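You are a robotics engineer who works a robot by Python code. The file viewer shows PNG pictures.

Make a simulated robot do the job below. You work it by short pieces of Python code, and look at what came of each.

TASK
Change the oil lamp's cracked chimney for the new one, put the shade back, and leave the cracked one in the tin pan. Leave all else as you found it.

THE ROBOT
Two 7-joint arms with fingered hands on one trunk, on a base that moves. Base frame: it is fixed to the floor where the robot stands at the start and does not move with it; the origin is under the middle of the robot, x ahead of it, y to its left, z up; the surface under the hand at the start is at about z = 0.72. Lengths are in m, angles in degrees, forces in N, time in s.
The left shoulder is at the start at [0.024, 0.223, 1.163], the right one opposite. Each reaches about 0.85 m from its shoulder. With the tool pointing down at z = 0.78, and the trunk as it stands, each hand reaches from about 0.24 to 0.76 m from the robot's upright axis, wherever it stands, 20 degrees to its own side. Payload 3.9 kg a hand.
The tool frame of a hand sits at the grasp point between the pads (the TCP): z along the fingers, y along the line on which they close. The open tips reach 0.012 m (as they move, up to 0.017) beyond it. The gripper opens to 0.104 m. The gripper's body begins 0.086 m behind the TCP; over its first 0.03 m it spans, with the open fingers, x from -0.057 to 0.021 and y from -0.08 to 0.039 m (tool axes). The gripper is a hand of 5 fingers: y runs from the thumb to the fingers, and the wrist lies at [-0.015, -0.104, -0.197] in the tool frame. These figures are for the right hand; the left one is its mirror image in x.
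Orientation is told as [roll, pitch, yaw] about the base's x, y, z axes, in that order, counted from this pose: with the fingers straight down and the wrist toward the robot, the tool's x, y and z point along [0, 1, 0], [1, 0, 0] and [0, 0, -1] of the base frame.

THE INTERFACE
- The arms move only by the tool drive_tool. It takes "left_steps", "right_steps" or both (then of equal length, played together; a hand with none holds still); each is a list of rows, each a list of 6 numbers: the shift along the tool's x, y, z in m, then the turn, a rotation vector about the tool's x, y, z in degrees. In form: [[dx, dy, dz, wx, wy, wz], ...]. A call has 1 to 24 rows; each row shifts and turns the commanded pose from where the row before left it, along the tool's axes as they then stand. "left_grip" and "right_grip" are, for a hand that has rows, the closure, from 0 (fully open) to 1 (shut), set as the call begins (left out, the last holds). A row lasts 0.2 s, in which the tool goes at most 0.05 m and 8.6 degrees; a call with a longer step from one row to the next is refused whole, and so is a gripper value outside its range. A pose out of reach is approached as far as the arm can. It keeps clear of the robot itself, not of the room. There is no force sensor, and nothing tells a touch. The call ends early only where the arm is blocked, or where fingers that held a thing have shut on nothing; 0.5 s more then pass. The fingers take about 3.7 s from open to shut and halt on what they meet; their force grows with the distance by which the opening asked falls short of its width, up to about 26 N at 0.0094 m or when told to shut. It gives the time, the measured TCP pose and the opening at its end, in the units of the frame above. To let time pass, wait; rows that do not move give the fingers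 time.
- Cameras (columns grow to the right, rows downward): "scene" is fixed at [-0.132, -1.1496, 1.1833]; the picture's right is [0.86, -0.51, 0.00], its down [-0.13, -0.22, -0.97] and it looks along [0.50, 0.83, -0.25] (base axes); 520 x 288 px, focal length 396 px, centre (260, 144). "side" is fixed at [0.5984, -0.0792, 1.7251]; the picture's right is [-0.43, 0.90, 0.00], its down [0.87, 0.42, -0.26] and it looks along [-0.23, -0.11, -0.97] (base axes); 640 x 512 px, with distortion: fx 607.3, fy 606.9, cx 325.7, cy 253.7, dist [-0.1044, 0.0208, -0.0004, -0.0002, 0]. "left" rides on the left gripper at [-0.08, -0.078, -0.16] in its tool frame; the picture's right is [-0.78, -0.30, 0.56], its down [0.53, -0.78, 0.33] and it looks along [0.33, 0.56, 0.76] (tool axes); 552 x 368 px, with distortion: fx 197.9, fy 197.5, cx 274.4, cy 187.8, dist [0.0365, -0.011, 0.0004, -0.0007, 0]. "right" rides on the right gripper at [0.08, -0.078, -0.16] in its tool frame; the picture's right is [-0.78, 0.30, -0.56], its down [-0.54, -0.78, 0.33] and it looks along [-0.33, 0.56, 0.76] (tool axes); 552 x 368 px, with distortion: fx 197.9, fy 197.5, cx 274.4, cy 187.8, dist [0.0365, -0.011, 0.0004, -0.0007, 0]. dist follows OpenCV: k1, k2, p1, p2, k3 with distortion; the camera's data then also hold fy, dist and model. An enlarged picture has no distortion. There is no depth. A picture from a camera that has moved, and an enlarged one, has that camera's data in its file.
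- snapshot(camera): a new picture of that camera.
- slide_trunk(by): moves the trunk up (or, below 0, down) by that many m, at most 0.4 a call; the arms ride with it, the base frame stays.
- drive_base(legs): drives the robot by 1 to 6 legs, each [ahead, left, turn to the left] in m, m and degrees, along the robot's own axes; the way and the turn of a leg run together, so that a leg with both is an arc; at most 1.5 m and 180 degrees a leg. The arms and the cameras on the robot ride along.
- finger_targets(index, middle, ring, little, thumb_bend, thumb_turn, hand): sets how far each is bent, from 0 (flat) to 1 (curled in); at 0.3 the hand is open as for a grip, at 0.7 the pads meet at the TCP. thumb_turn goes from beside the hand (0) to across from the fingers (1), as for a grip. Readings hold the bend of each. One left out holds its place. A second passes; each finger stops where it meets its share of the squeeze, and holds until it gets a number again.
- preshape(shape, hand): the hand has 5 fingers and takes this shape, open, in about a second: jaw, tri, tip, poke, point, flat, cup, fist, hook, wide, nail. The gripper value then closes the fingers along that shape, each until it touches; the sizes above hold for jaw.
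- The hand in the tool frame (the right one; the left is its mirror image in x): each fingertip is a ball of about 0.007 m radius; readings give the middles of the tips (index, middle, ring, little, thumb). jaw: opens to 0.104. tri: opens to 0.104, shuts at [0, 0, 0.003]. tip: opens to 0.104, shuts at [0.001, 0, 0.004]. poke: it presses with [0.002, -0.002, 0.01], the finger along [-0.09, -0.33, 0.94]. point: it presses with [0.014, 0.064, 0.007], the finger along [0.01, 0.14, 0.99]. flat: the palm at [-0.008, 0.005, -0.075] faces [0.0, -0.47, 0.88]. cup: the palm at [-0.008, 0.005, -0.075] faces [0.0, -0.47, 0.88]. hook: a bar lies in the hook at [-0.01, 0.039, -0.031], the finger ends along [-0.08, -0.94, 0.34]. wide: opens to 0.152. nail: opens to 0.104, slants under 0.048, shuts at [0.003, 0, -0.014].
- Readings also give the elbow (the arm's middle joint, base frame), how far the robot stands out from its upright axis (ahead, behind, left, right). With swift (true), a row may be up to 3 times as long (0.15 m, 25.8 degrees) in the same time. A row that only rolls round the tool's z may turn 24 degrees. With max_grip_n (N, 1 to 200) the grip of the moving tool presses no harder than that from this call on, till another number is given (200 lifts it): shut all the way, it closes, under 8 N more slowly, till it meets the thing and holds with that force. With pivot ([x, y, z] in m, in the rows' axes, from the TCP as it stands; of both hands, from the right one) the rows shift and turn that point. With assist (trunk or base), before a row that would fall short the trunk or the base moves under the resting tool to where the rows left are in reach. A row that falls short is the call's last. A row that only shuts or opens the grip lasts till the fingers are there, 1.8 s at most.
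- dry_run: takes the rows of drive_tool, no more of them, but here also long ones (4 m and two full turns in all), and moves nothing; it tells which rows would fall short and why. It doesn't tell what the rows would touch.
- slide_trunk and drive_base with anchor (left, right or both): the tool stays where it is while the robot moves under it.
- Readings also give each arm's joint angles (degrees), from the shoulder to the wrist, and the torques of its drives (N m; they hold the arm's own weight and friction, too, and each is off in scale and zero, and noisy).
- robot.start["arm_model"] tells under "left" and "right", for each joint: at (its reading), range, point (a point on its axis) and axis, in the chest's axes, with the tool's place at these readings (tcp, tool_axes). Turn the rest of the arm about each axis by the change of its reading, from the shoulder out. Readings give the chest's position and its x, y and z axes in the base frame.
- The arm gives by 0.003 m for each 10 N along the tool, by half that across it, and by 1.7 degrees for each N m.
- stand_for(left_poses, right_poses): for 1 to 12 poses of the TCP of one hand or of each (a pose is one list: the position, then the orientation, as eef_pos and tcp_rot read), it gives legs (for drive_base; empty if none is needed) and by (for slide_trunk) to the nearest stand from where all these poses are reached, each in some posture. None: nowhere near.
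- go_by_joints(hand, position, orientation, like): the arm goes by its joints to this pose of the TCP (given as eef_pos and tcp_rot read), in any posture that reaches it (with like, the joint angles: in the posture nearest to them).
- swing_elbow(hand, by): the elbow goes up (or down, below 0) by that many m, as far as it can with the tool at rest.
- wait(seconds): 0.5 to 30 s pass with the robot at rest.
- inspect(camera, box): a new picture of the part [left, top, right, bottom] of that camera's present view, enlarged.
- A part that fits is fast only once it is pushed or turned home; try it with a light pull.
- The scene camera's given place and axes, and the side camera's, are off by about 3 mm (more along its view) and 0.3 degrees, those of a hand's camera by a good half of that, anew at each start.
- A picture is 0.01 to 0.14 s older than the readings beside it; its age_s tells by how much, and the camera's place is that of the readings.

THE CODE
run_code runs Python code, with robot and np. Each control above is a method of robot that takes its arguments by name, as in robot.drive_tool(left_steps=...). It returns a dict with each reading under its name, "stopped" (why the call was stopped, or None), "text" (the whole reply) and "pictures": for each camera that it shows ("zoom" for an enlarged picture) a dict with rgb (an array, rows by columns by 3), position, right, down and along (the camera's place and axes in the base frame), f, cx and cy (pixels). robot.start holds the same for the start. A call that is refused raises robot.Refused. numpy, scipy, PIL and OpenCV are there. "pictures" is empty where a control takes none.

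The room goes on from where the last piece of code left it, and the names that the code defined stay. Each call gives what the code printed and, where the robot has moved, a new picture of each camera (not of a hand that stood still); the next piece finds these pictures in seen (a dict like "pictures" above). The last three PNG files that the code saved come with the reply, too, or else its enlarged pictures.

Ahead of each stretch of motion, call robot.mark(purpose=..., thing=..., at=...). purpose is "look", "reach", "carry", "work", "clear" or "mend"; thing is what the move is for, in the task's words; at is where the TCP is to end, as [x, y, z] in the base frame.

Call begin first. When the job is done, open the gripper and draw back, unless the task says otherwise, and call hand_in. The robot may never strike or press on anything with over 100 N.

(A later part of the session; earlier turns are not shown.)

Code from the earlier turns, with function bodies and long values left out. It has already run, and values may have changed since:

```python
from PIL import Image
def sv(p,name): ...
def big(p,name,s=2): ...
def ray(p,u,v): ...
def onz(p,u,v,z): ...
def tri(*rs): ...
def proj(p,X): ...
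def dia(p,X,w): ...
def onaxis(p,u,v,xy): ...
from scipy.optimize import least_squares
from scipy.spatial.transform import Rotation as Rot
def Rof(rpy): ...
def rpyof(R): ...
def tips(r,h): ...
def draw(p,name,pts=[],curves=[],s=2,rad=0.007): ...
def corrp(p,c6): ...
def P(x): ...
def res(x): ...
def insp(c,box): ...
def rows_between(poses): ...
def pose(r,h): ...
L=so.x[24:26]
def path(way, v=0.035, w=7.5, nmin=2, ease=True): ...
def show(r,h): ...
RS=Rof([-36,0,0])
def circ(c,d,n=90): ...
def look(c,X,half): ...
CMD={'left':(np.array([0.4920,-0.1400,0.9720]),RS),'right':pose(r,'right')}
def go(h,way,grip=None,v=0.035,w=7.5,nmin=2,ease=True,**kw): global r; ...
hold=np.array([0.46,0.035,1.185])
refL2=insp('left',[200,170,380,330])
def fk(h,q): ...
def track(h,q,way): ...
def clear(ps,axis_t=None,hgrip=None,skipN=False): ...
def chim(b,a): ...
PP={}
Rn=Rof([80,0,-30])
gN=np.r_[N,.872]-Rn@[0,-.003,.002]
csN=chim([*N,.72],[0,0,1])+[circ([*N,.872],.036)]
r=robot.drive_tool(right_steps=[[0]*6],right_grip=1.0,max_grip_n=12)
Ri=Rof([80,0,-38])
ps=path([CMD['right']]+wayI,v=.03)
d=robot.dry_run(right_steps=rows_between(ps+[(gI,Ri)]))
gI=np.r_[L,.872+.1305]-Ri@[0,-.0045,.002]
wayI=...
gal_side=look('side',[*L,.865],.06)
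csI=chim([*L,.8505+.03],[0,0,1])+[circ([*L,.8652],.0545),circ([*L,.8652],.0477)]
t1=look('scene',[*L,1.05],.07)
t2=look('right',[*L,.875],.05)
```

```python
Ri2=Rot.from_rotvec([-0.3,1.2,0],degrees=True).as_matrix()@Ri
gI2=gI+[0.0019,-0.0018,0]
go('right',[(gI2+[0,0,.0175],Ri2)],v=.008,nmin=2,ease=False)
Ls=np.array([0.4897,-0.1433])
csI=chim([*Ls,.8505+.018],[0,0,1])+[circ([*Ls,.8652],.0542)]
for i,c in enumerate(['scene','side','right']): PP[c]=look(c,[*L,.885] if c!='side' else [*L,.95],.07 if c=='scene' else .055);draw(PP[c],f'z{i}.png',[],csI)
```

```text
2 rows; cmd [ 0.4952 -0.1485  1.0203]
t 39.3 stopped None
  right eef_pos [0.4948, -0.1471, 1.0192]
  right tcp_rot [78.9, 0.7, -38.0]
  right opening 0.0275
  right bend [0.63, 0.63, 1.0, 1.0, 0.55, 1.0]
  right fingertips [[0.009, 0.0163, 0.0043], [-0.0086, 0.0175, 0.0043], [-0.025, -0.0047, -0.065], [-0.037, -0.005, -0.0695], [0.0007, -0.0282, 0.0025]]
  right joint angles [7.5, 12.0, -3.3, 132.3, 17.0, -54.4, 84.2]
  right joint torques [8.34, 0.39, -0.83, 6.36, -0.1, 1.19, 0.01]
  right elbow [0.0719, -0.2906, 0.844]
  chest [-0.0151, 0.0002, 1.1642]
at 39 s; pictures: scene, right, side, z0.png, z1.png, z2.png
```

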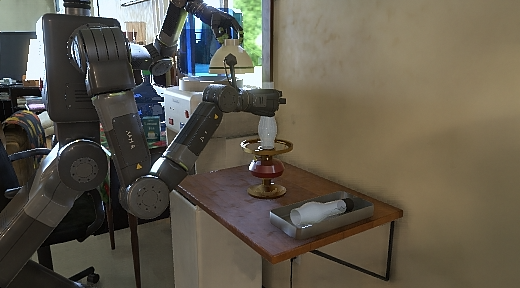

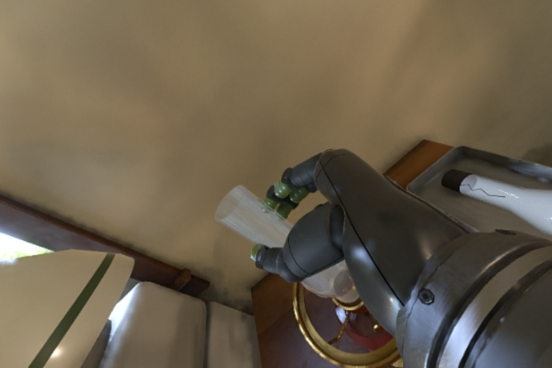

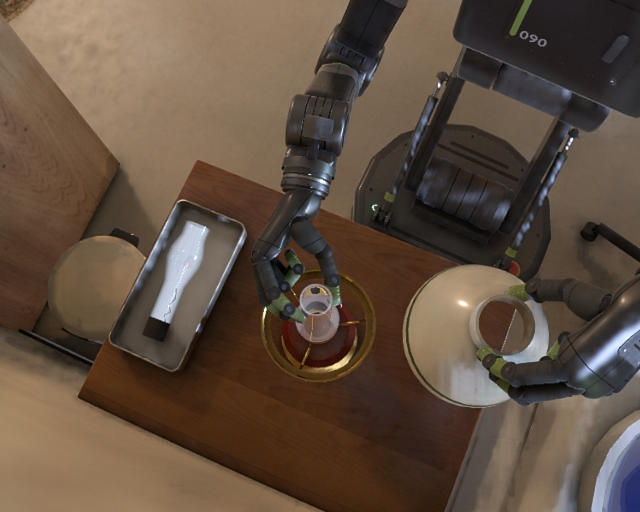

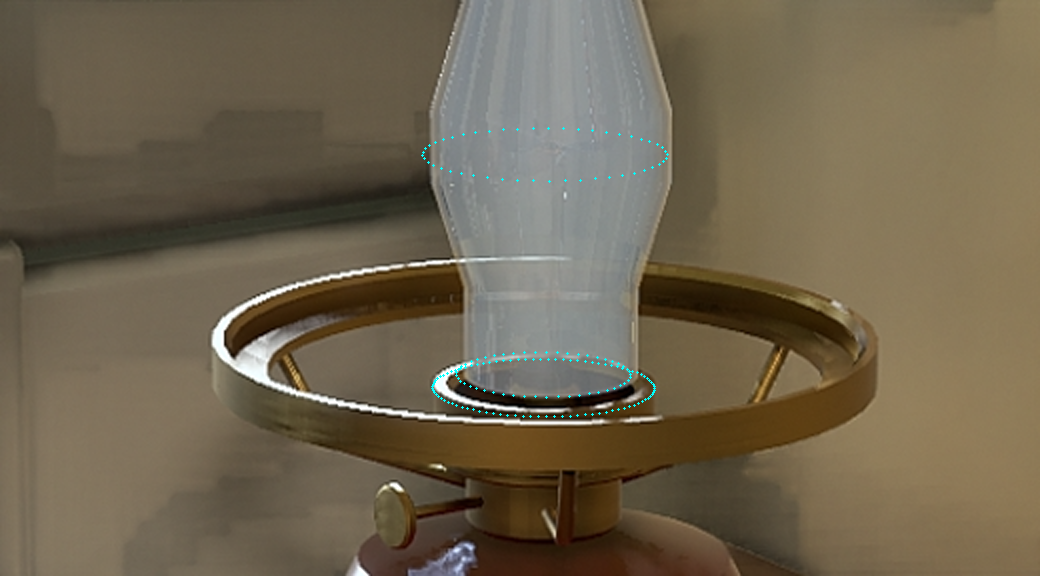

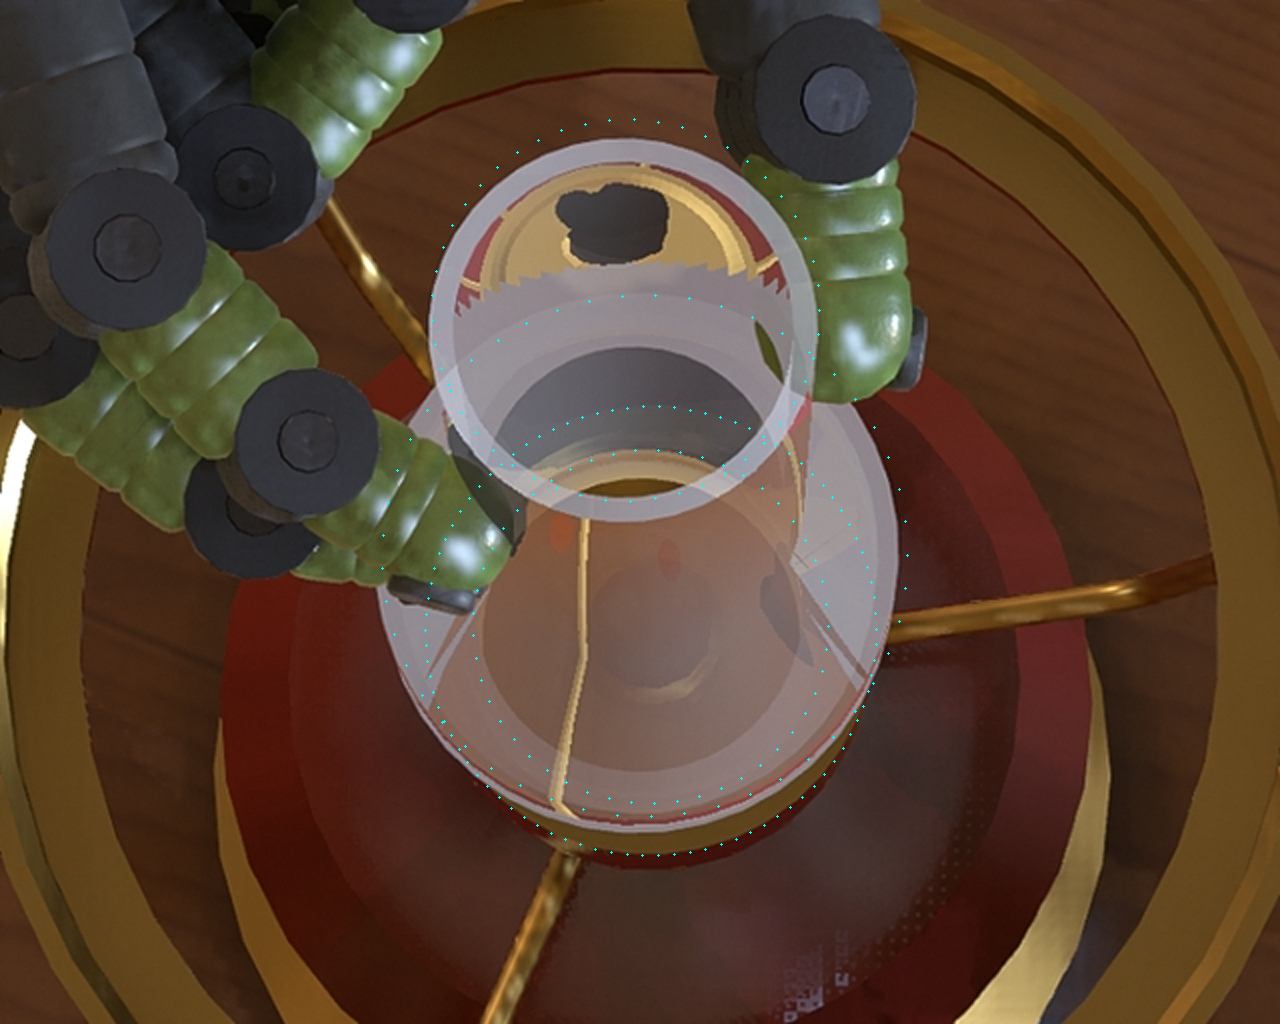

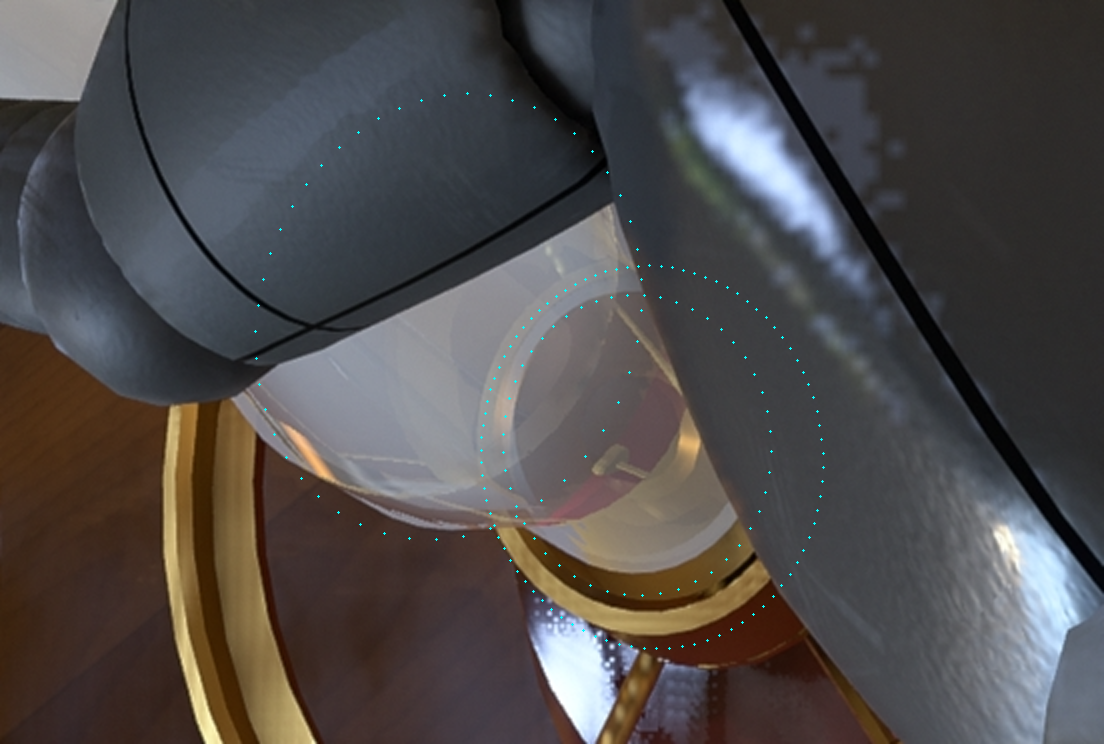

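```python
gI3=gI2+[-0.0012,0.0008,0]
go('right',[(gI3+[0,0,.0155],Ri2),(gI3+[0,0,-.0005],Ri2)],v=.004)
csI=chim([*Ls,.8505],[0,0,1])+[circ([*Ls,.8652],.0542),circ([*L,.8772],.162)]
for i,c in enumerate(['scene','side','right']): PP[c]=look(c,[*L,.885] if c=='right' else [*L,.95],.115 if c=='scene' else .085);draw(PP[c],f'z{i}.png',[],csI)
```

```text
7 rows; cmd [ 0.494  -0.1477  1.0023]
t 41.0 stopped None
  right eef_pos [0.4929, -0.1462, 1.0019]
  right tcp_rot [78.9, 0.7, -38.0]
  right opening 0.0275
  right bend [0.63, 0.63, 1.0, 1.0, 0.55, 1.0]
  right fingertips [[0.009, 0.0163, 0.0043], [-0.0086, 0.0175, 0.0043], [-0.025, -0.0047, -0.065], [-0.037, -0.005, -0.0695], [0.0007, -0.0282, 0.0025]]
  right joint angles [4.8, 11.8, -3.5, 130.9, 16.9, -50.6, 83.1]
  right joint torques [7.86, 1.14, -0.34, 6.42, 0.1, 1.37, -0.06]
  right elbow [0.0547, -0.2914, 0.8407]
  chest [-0.0153, 0.0003, 1.1642]
at 41 s; pictures: scene, right, side, z0.png, z1.png, z2.png
```

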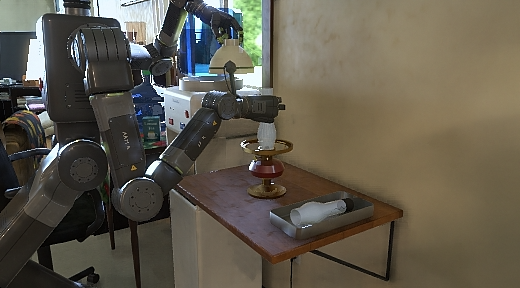

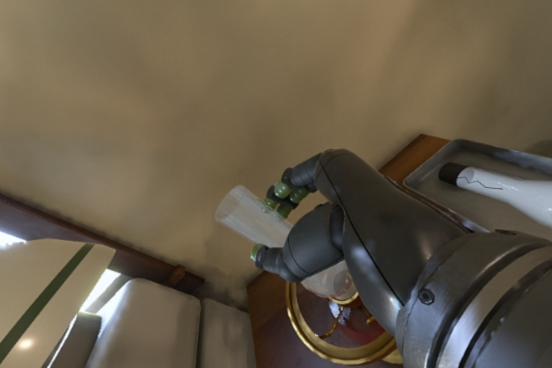

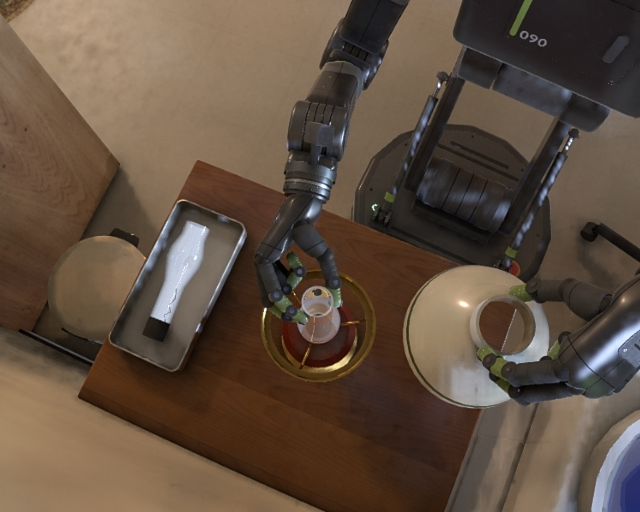

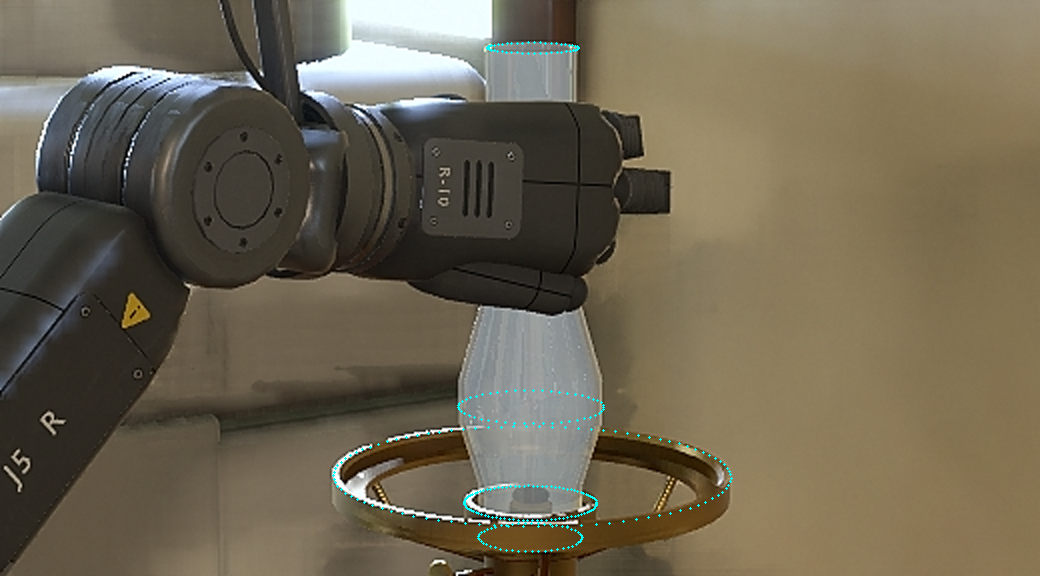

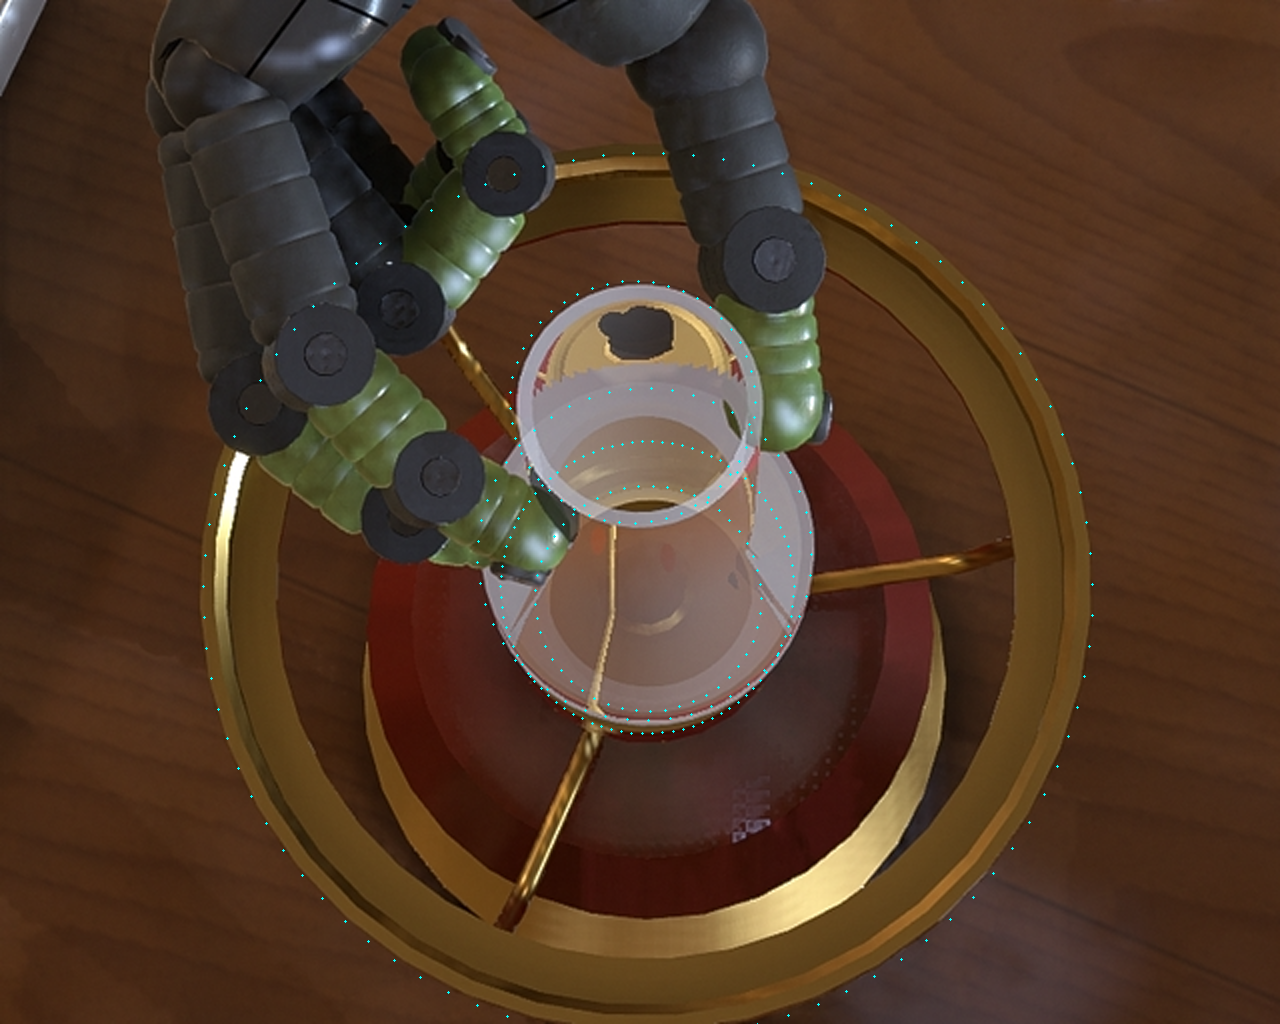

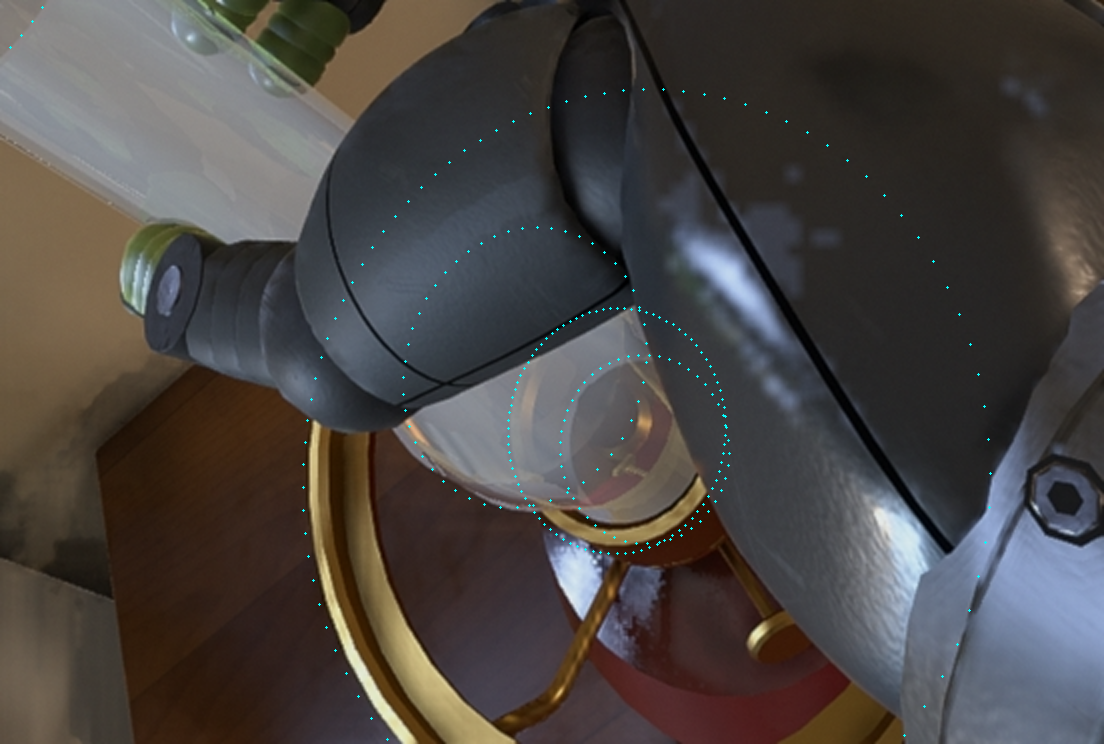

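```python
hz=Ri2[:,2]*[1,1,0];hz/=np.linalg.norm(hz);restR=np.array([0.43,-0.33,1.01])
robot.mark(purpose='clear',thing='new chimney',at=[float(a) for a in restR])
r=robot.drive_tool(right_steps=[[0]*6],right_grip=0.35);show(r,'right')
go('right',[(gI3-.045*hz,Ri2),(gI3-.075*hz+[0,-.025,.003],Ri2),(restR,Ri2)],v=.03)
cs3=csI
for i,c in enumerate(['scene','side']): PP[c]=look(c,hold+[0,0,-.055],.08 if c=='scene' else .09);draw(PP[c],f'z{i}.png',[],[circ(hold+[-.001,-.0025,.0055],.0552),circ(hold+[-.001,-.0025,-.104],.150)])
q=look('scene',[*L,.95],.115);draw(q,'z2.png',[],csI)
```

```text
t 42.8 stopped None
  right eef_pos [0.4925, -0.1466, 1.002]
  right tcp_rot [78.9, 0.7, -38.0]
  right opening 0.0696
  right bend [0.44, 0.44, 0.95, 0.96, 0.43, 0.99]
  right fingertips [[0.0087, 0.0402, 0.004], [-0.0091, 0.0411, 0.0036], [-0.0243, -0.0076, -0.0555], [-0.0357, -0.0082, -0.0616], [-0.0008, -0.0414, 0.0031]]
  right joint angles [4.7, 11.8, -3.4, 131.0, 16.9, -50.6, 83.1]
  right joint torques [7.06, 0.51, -0.86, 6.22, 0.0, 1.11, -0.06]
  right elbow [0.0559, -0.289, 0.8431]
  chest [-0.0153, 0.0004, 1.1642]
9 rows; cmd [ 0.43 -0.33  1.01]
t 45.6 stopped None
  right eef_pos [0.4272, -0.3305, 1.0112]
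  right tcp_rot [78.9, 0.7, -38.0]
  right opening 0.0696
  right bend [0.44, 0.44, 0.95, 0.96, 0.43, 0.99]
  right fingertips [[0.0093, 0.041, 0.0039], [-0.0091, 0.0411, 0.0036], [-0.0243, -0.0076, -0.0555], [-0.037, -0.0082, -0.0618], [-0.0008, -0.0414, 0.0031]]
  right joint angles [-21.9, 41.3, 28.3, 129.0, 62.5, -31.3, 73.3]
  right joint torques [3.31, 7.25, 2.33, 5.19, 0.0, 0.97, -0.02]
  right elbow [-0.0614, -0.4473, 0.9401]
  chest [-0.0162, -0.001, 1.1654]
at 46 s; pictures: scene, right, side, z0.png, z1.png, z2.png
```

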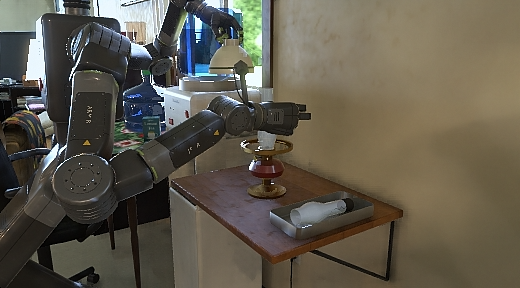

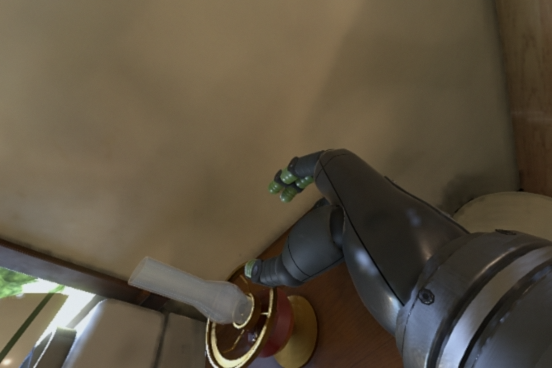

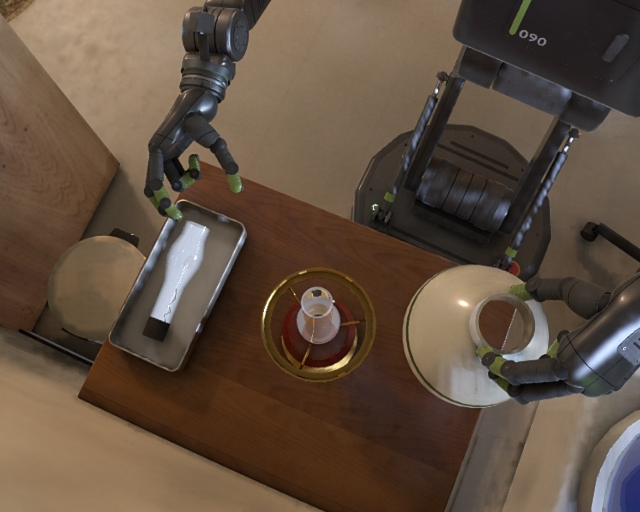

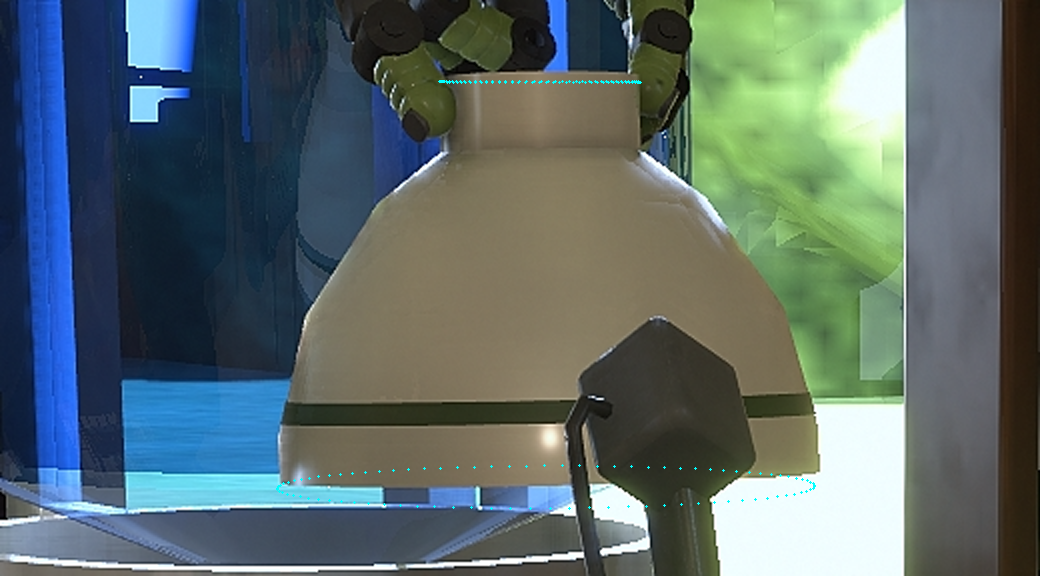

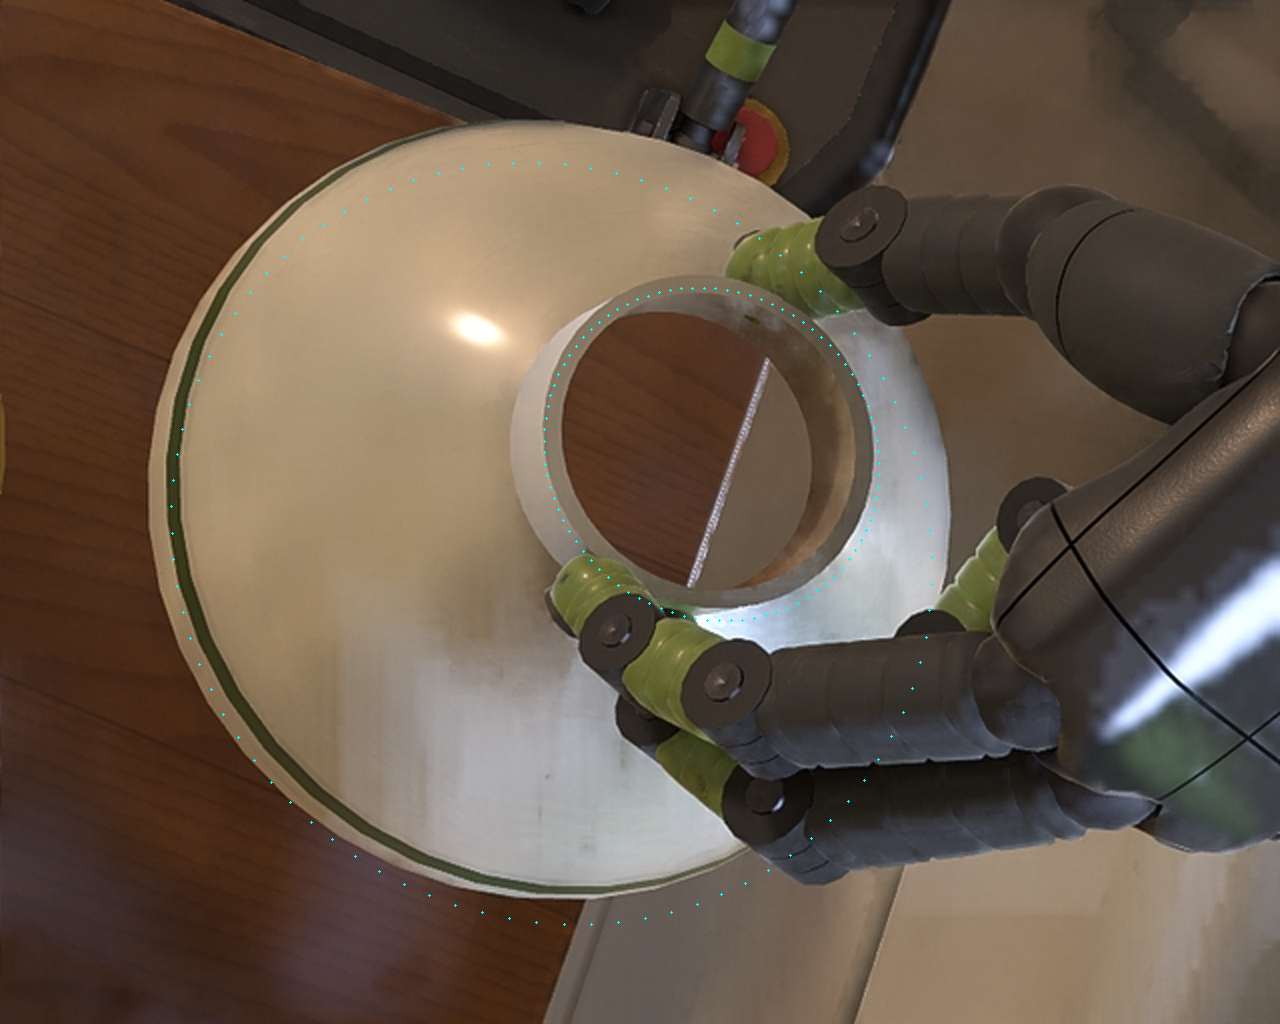

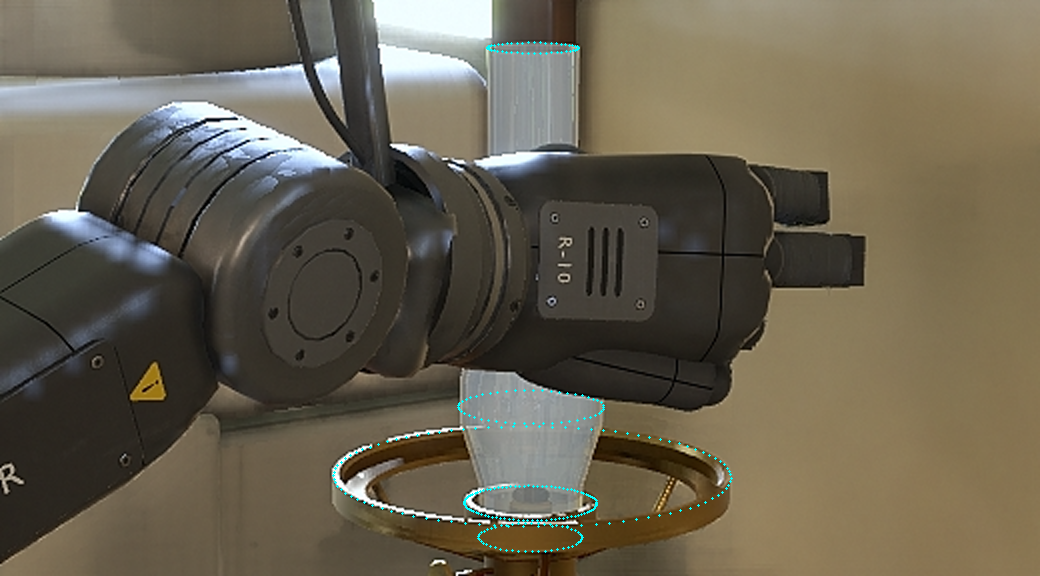

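```python
def ring3(c,a,d,n=720):
    a=np.array(a,float)/np.linalg.norm(a);e1=np.cross(a,[0,1,0]);e1/=np.linalg.norm(e1);e2=np.cross(a,e1);t=np.linspace(0,2*np.pi,n)[:,None]
    return np.array(c)+d/2*(np.cos(t)*e1+np.sin(t)*e2)
def shade_c(x,n=720):
    a=np.array([x[3],x[4],1.]);a/=np.linalg.norm(a)
    return dict(t=ring3(x[:3],a,.055,n),n=ring3(x[:3]-.02*a,a,.055,n),b=ring3(x[:3]-x[5]*a,a,x[6],n))
def fitshade(ob,x0):
    def f(x):
        C=shade_c(x);o=[]
        for k,p,u,v in ob:
            U=proj(p,C[k]);P_=np.array([u,v])/2;i=np.linalg.norm(U[:-1]-P_,axis=1).argmin();t=U[i+1]-U[i];t/=np.linalg.norm(t);dd=P_-U[i]
            o.append(t[0]*dd[1]-t[1]*dd[0])
        return np.r_[o,(x[5]-.11)/.001,(x[6]-.15)/.0005]
    s=least_squares(f,x0,x_scale=[1e-3]*3+[1e-2]*2+[1e-3]*2,diff_step=None);print(s.x,np.round(s.fun,1));return s.x
a,b=PP['side'],PP['scene']
ob=[('t',a,544,440),('t',a,875,445),('t',a,706,275),('t',a,715,608),('n',a,510,445),('b',a,148,500),('b',a,570,899),('b',a,250,238),('b',a,300,808),('b',b,540,485),('b',b,330,485.5),('b',b,790,475),('t',b,540,71.5)]
xs=fitshade(ob,np.r_[hold+[-.002,-.003,.008],.005,.05,.11,.15])
for i,c in enumerate(['scene','side']): draw(PP[c],f'z{i}.png',[],list(shade_c(xs,90).values()))
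refL3=insp('left',[200,170,380,330]);Image.fromarray(np.hstack([refL2['rgb'],refL3['rgb']])).save('z2.png')
show(r,'left')
```

```text
[0.4577 0.0311 1.1922 0.0059 0.0493 0.1083 0.1501] [ 0.2  0.6  0.  -0.1  0.4  0.1  0.3  0.1 -0.2 -0.1 -0.5 -0.3  1.  -1.7
  0.2]
t 45.6 stopped None
  left eef_pos [0.4604, 0.0342, 1.1865]
  left tcp_rot [-36.1, 0.0, -0.1]
  left opening 0.0448
  left bend [0.53, 0.53, 1.0, 1.0, 0.54, 1.0]
  left fingertips [[-0.0091, 0.0296, 0.0043], [0.0085, 0.0287, 0.0043], [0.0254, -0.0047, -0.0649], [0.0369, -0.0049, -0.0707], [0.0, -0.0324, 0.0036]]
  left joint angles [81.4, 29.3, -39.6, 113.6, 66.5, -94.5, 81.1]
  left joint torques [20.97, 0.35, 5.55, 1.9, -0.5, 0.96, 0.0]
  left elbow [0.3124, 0.3734, 1.1236]
  chest [-0.0162, -0.001, 1.1654]
at 46 s; pictures: z0.png, z1.png, z2.png
```

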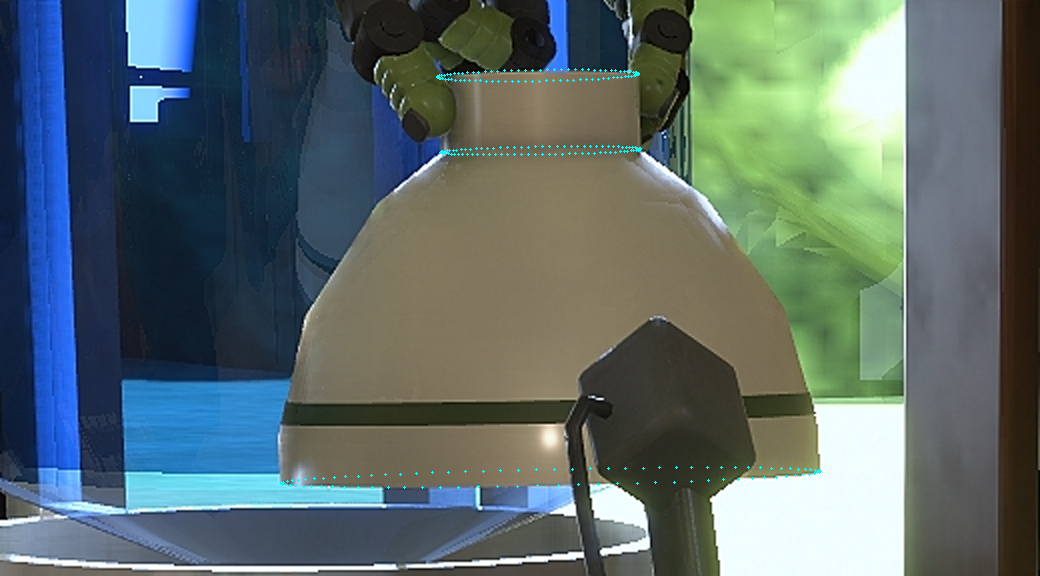

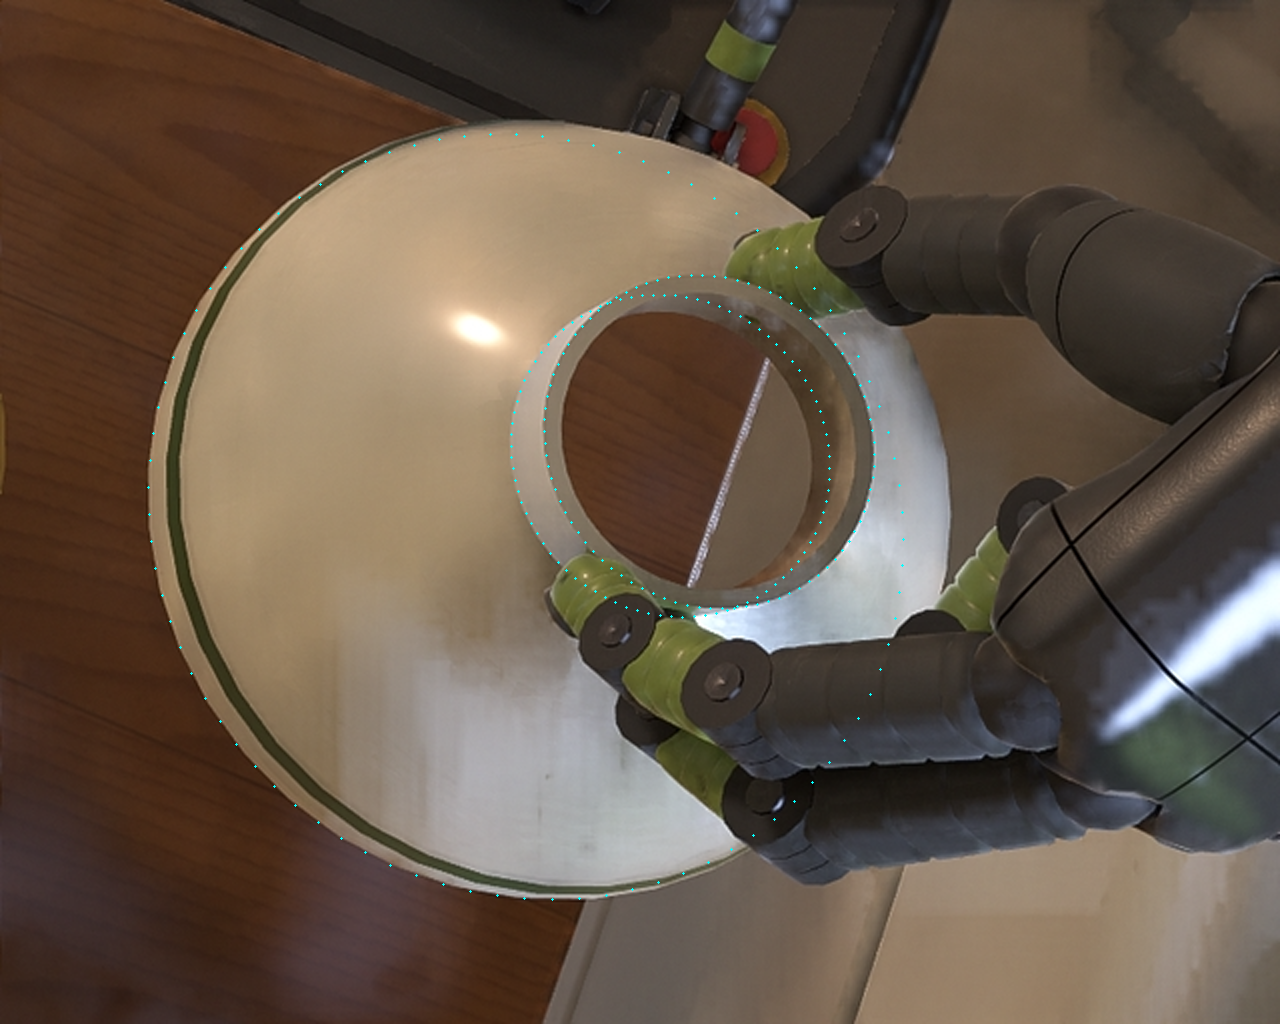

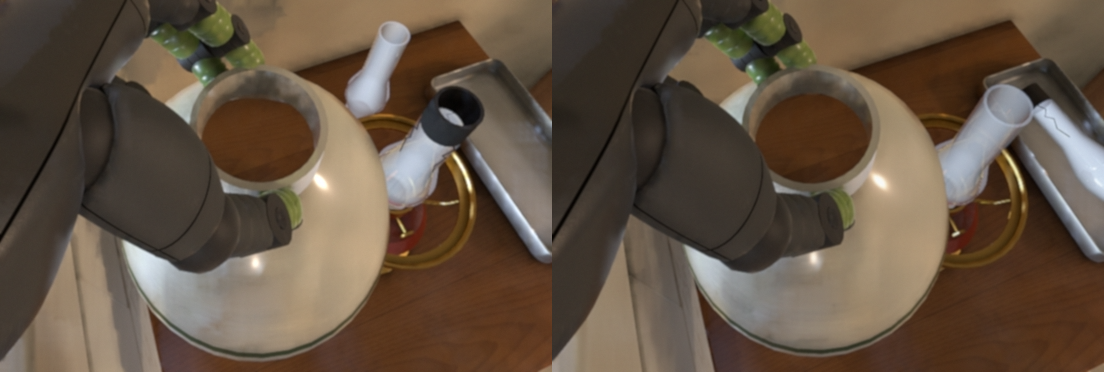

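```python
RS2=Rot.from_rotvec([2.8,-0.3,0],degrees=True).as_matrix()@RS
gS2=np.array([0.4920,-0.1391,0.9707])
robot.mark(purpose='carry',thing='shade',at=[float(a) for a in gS2])
tp=look('side',[*L,1.0],.06)
go('left',[(gS2+[-0.008,0.045,.214],RS2),(gS2+[0,0.004,.185],RS2),(gS2+[0,0,.15],RS2),(gS2+[0,0,.103],RS2)],v=0.026)
xm=np.r_[Ls,.9777+.103,0,0,.1083,.150]
for i,c in enumerate(['scene','side','left']): PP[c]=look(c,[*L,1.03],.09);draw(PP[c],f'z{i}.png',[],list(shade_c(xm,90).values())+[circ([*Ls,1.0506],.036)])
```

```text
12 rows; cmd [ 0.492  -0.1391  1.0737]
t 48.5 stopped None
  left eef_pos [0.4916, -0.139, 1.0719]
  left tcp_rot [-33.2, -0.1, -0.1]
  left opening 0.0447
  left bend [0.53, 0.53, 1.0, 1.0, 0.54, 1.0]
  left fingertips [[-0.0091, 0.0303, 0.0044], [0.0085, 0.0287, 0.0043], [0.0254, -0.0047, -0.0649], [0.0369, -0.0049, -0.0707], [0.0, -0.0324, 0.0036]]
  left joint angles [80.9, 9.0, -64.4, 98.9, 46.4, -80.7, 91.6]
  left joint torques [23.57, -1.6, 7.6, 3.15, -0.58, 0.77, -0.06]
  left elbow [0.3453, 0.255, 1.1034]
  chest [-0.0152, -0.0025, 1.164]
at 49 s; pictures: scene, left, side, z0.png, z1.png, z2.png
```

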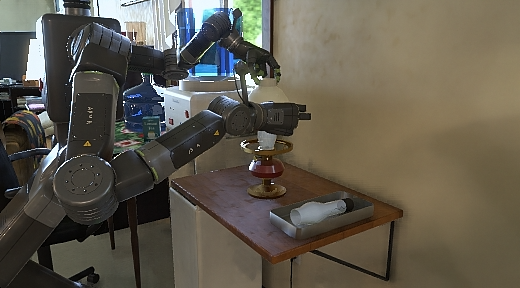

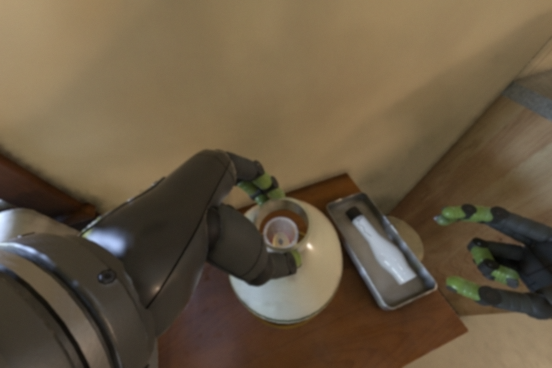

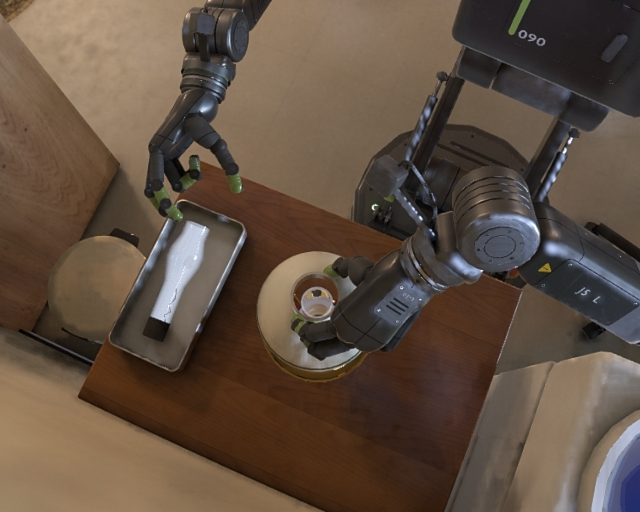

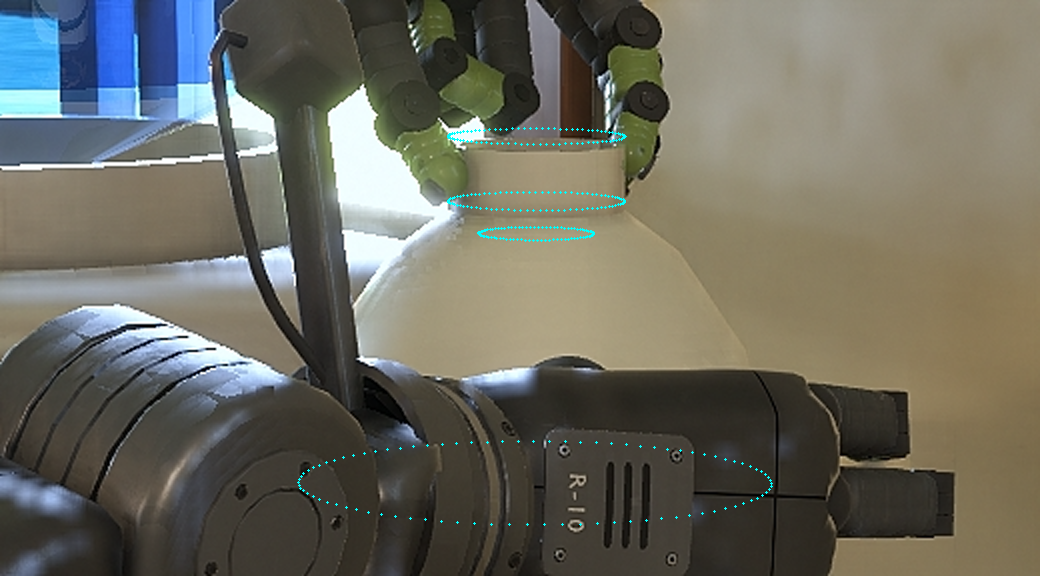

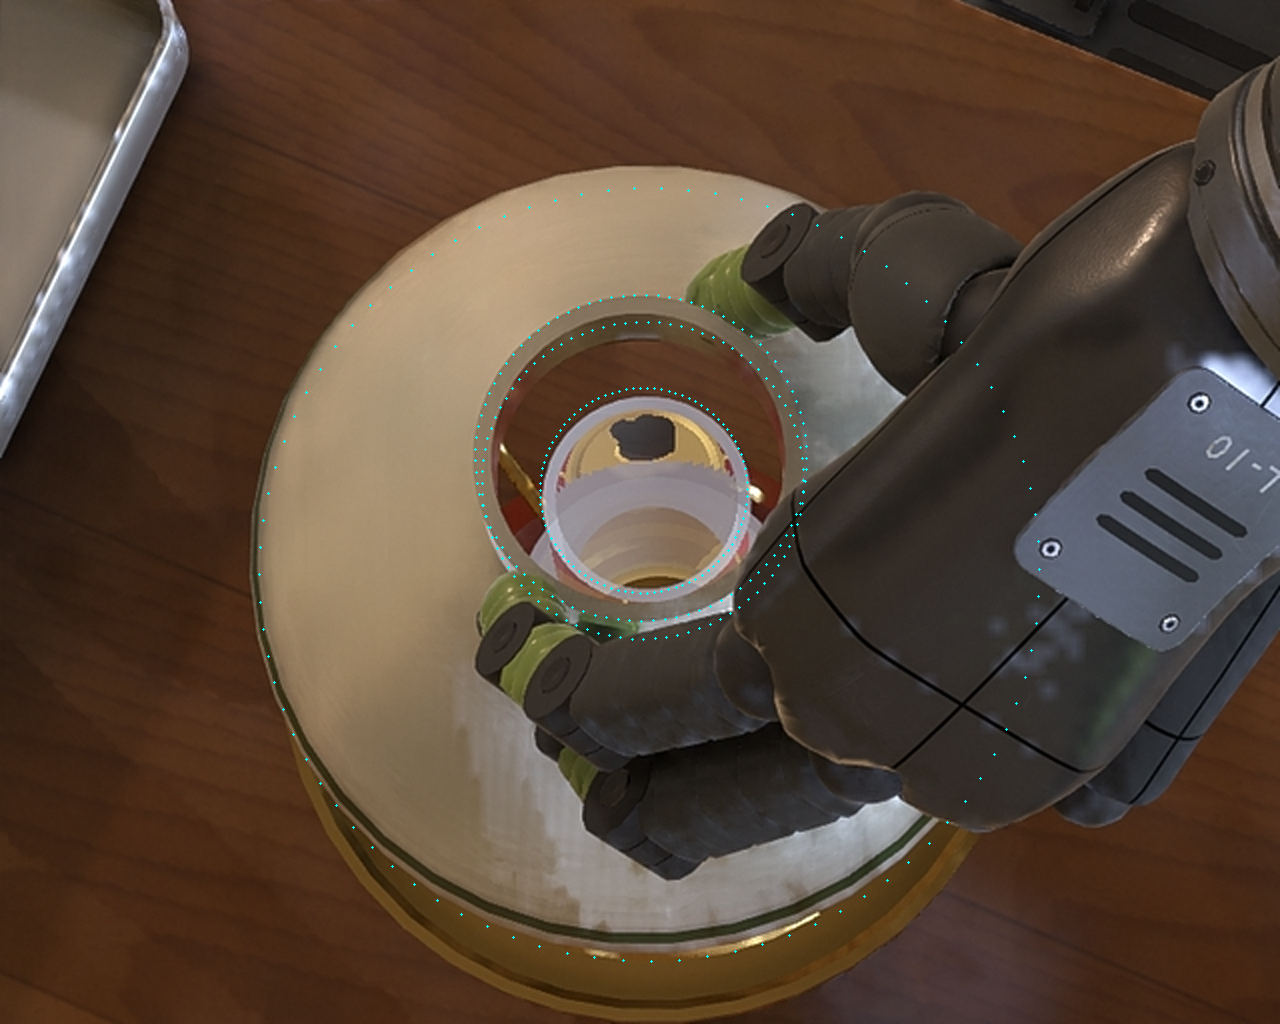

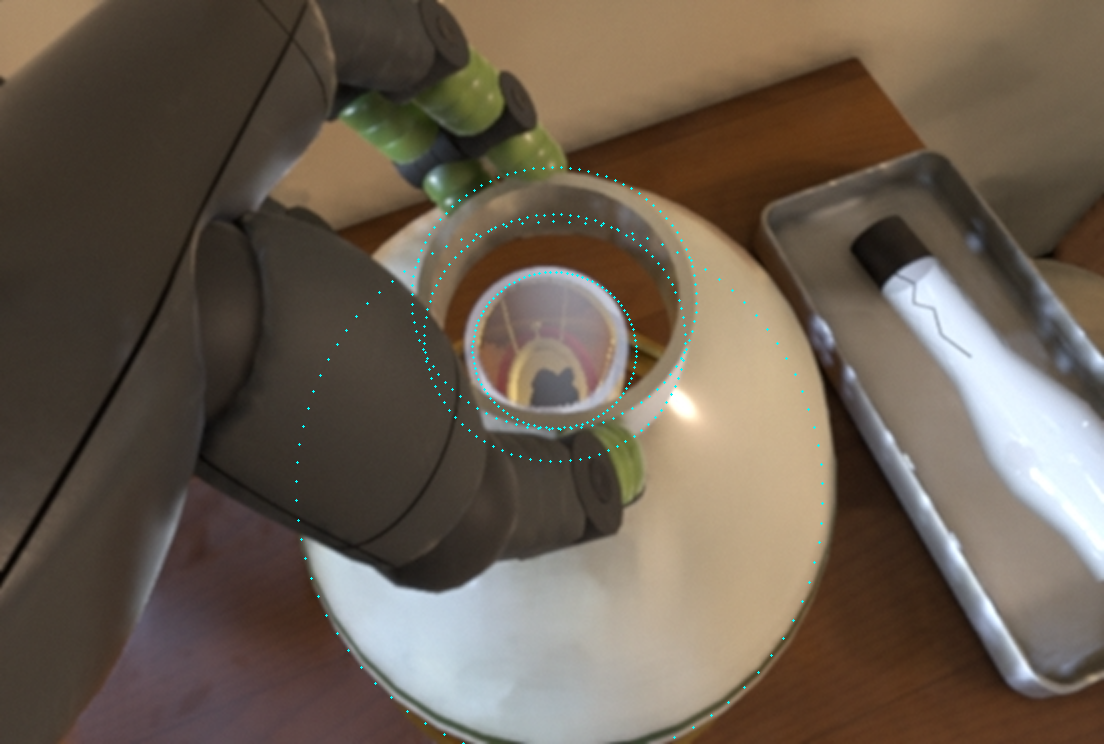

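```python
RS3=Rot.from_rotvec([0.3,-0.7,0],degrees=True).as_matrix()@RS2
gS3=gS2+[0.0003,0.0007,0]
go('left',[(gS3+[0,0,.016],RS3)],v=0.016)
xm=np.r_[Ls,.9777+.014,0,0,.1083,.150]
for i,c in enumerate(['scene','side','left']): PP[c]=look(c,[*L,.89 if c=='scene' else .93],.07 if c=='scene' else .09);draw(PP[c],f'z{i}.png',[],list(shade_c(xm,90).values())+[circ([*Ls,1.0506],.036),circ([*Ls,.877],.162)])
```

```text
8 rows; cmd [ 0.4923 -0.1384  0.9867]
t 50.5 stopped None
  left eef_pos [0.4935, -0.1371, 0.986]
  left tcp_rot [-33.1, -0.8, -0.1]
  left opening 0.0447
  left bend [0.53, 0.53, 1.0, 1.0, 0.54, 1.0]
  left fingertips [[-0.0091, 0.0303, 0.0044], [0.0085, 0.0287, 0.0043], [0.0254, -0.0047, -0.0649], [0.0369, -0.0049, -0.0707], [0.0, -0.0324, 0.0036]]
  left joint angles [72.0, 11.5, -70.4, 100.4, 37.0, -73.4, 93.2]
  left joint torques [22.59, -1.05, 7.18, 4.42, -0.71, 0.73, -0.02]
  left elbow [0.3292, 0.27, 1.056]
  chest [-0.0173, -0.0024, 1.1654]
at 50 s; pictures: scene, left, side, z0.png, z1.png, z2.png
```

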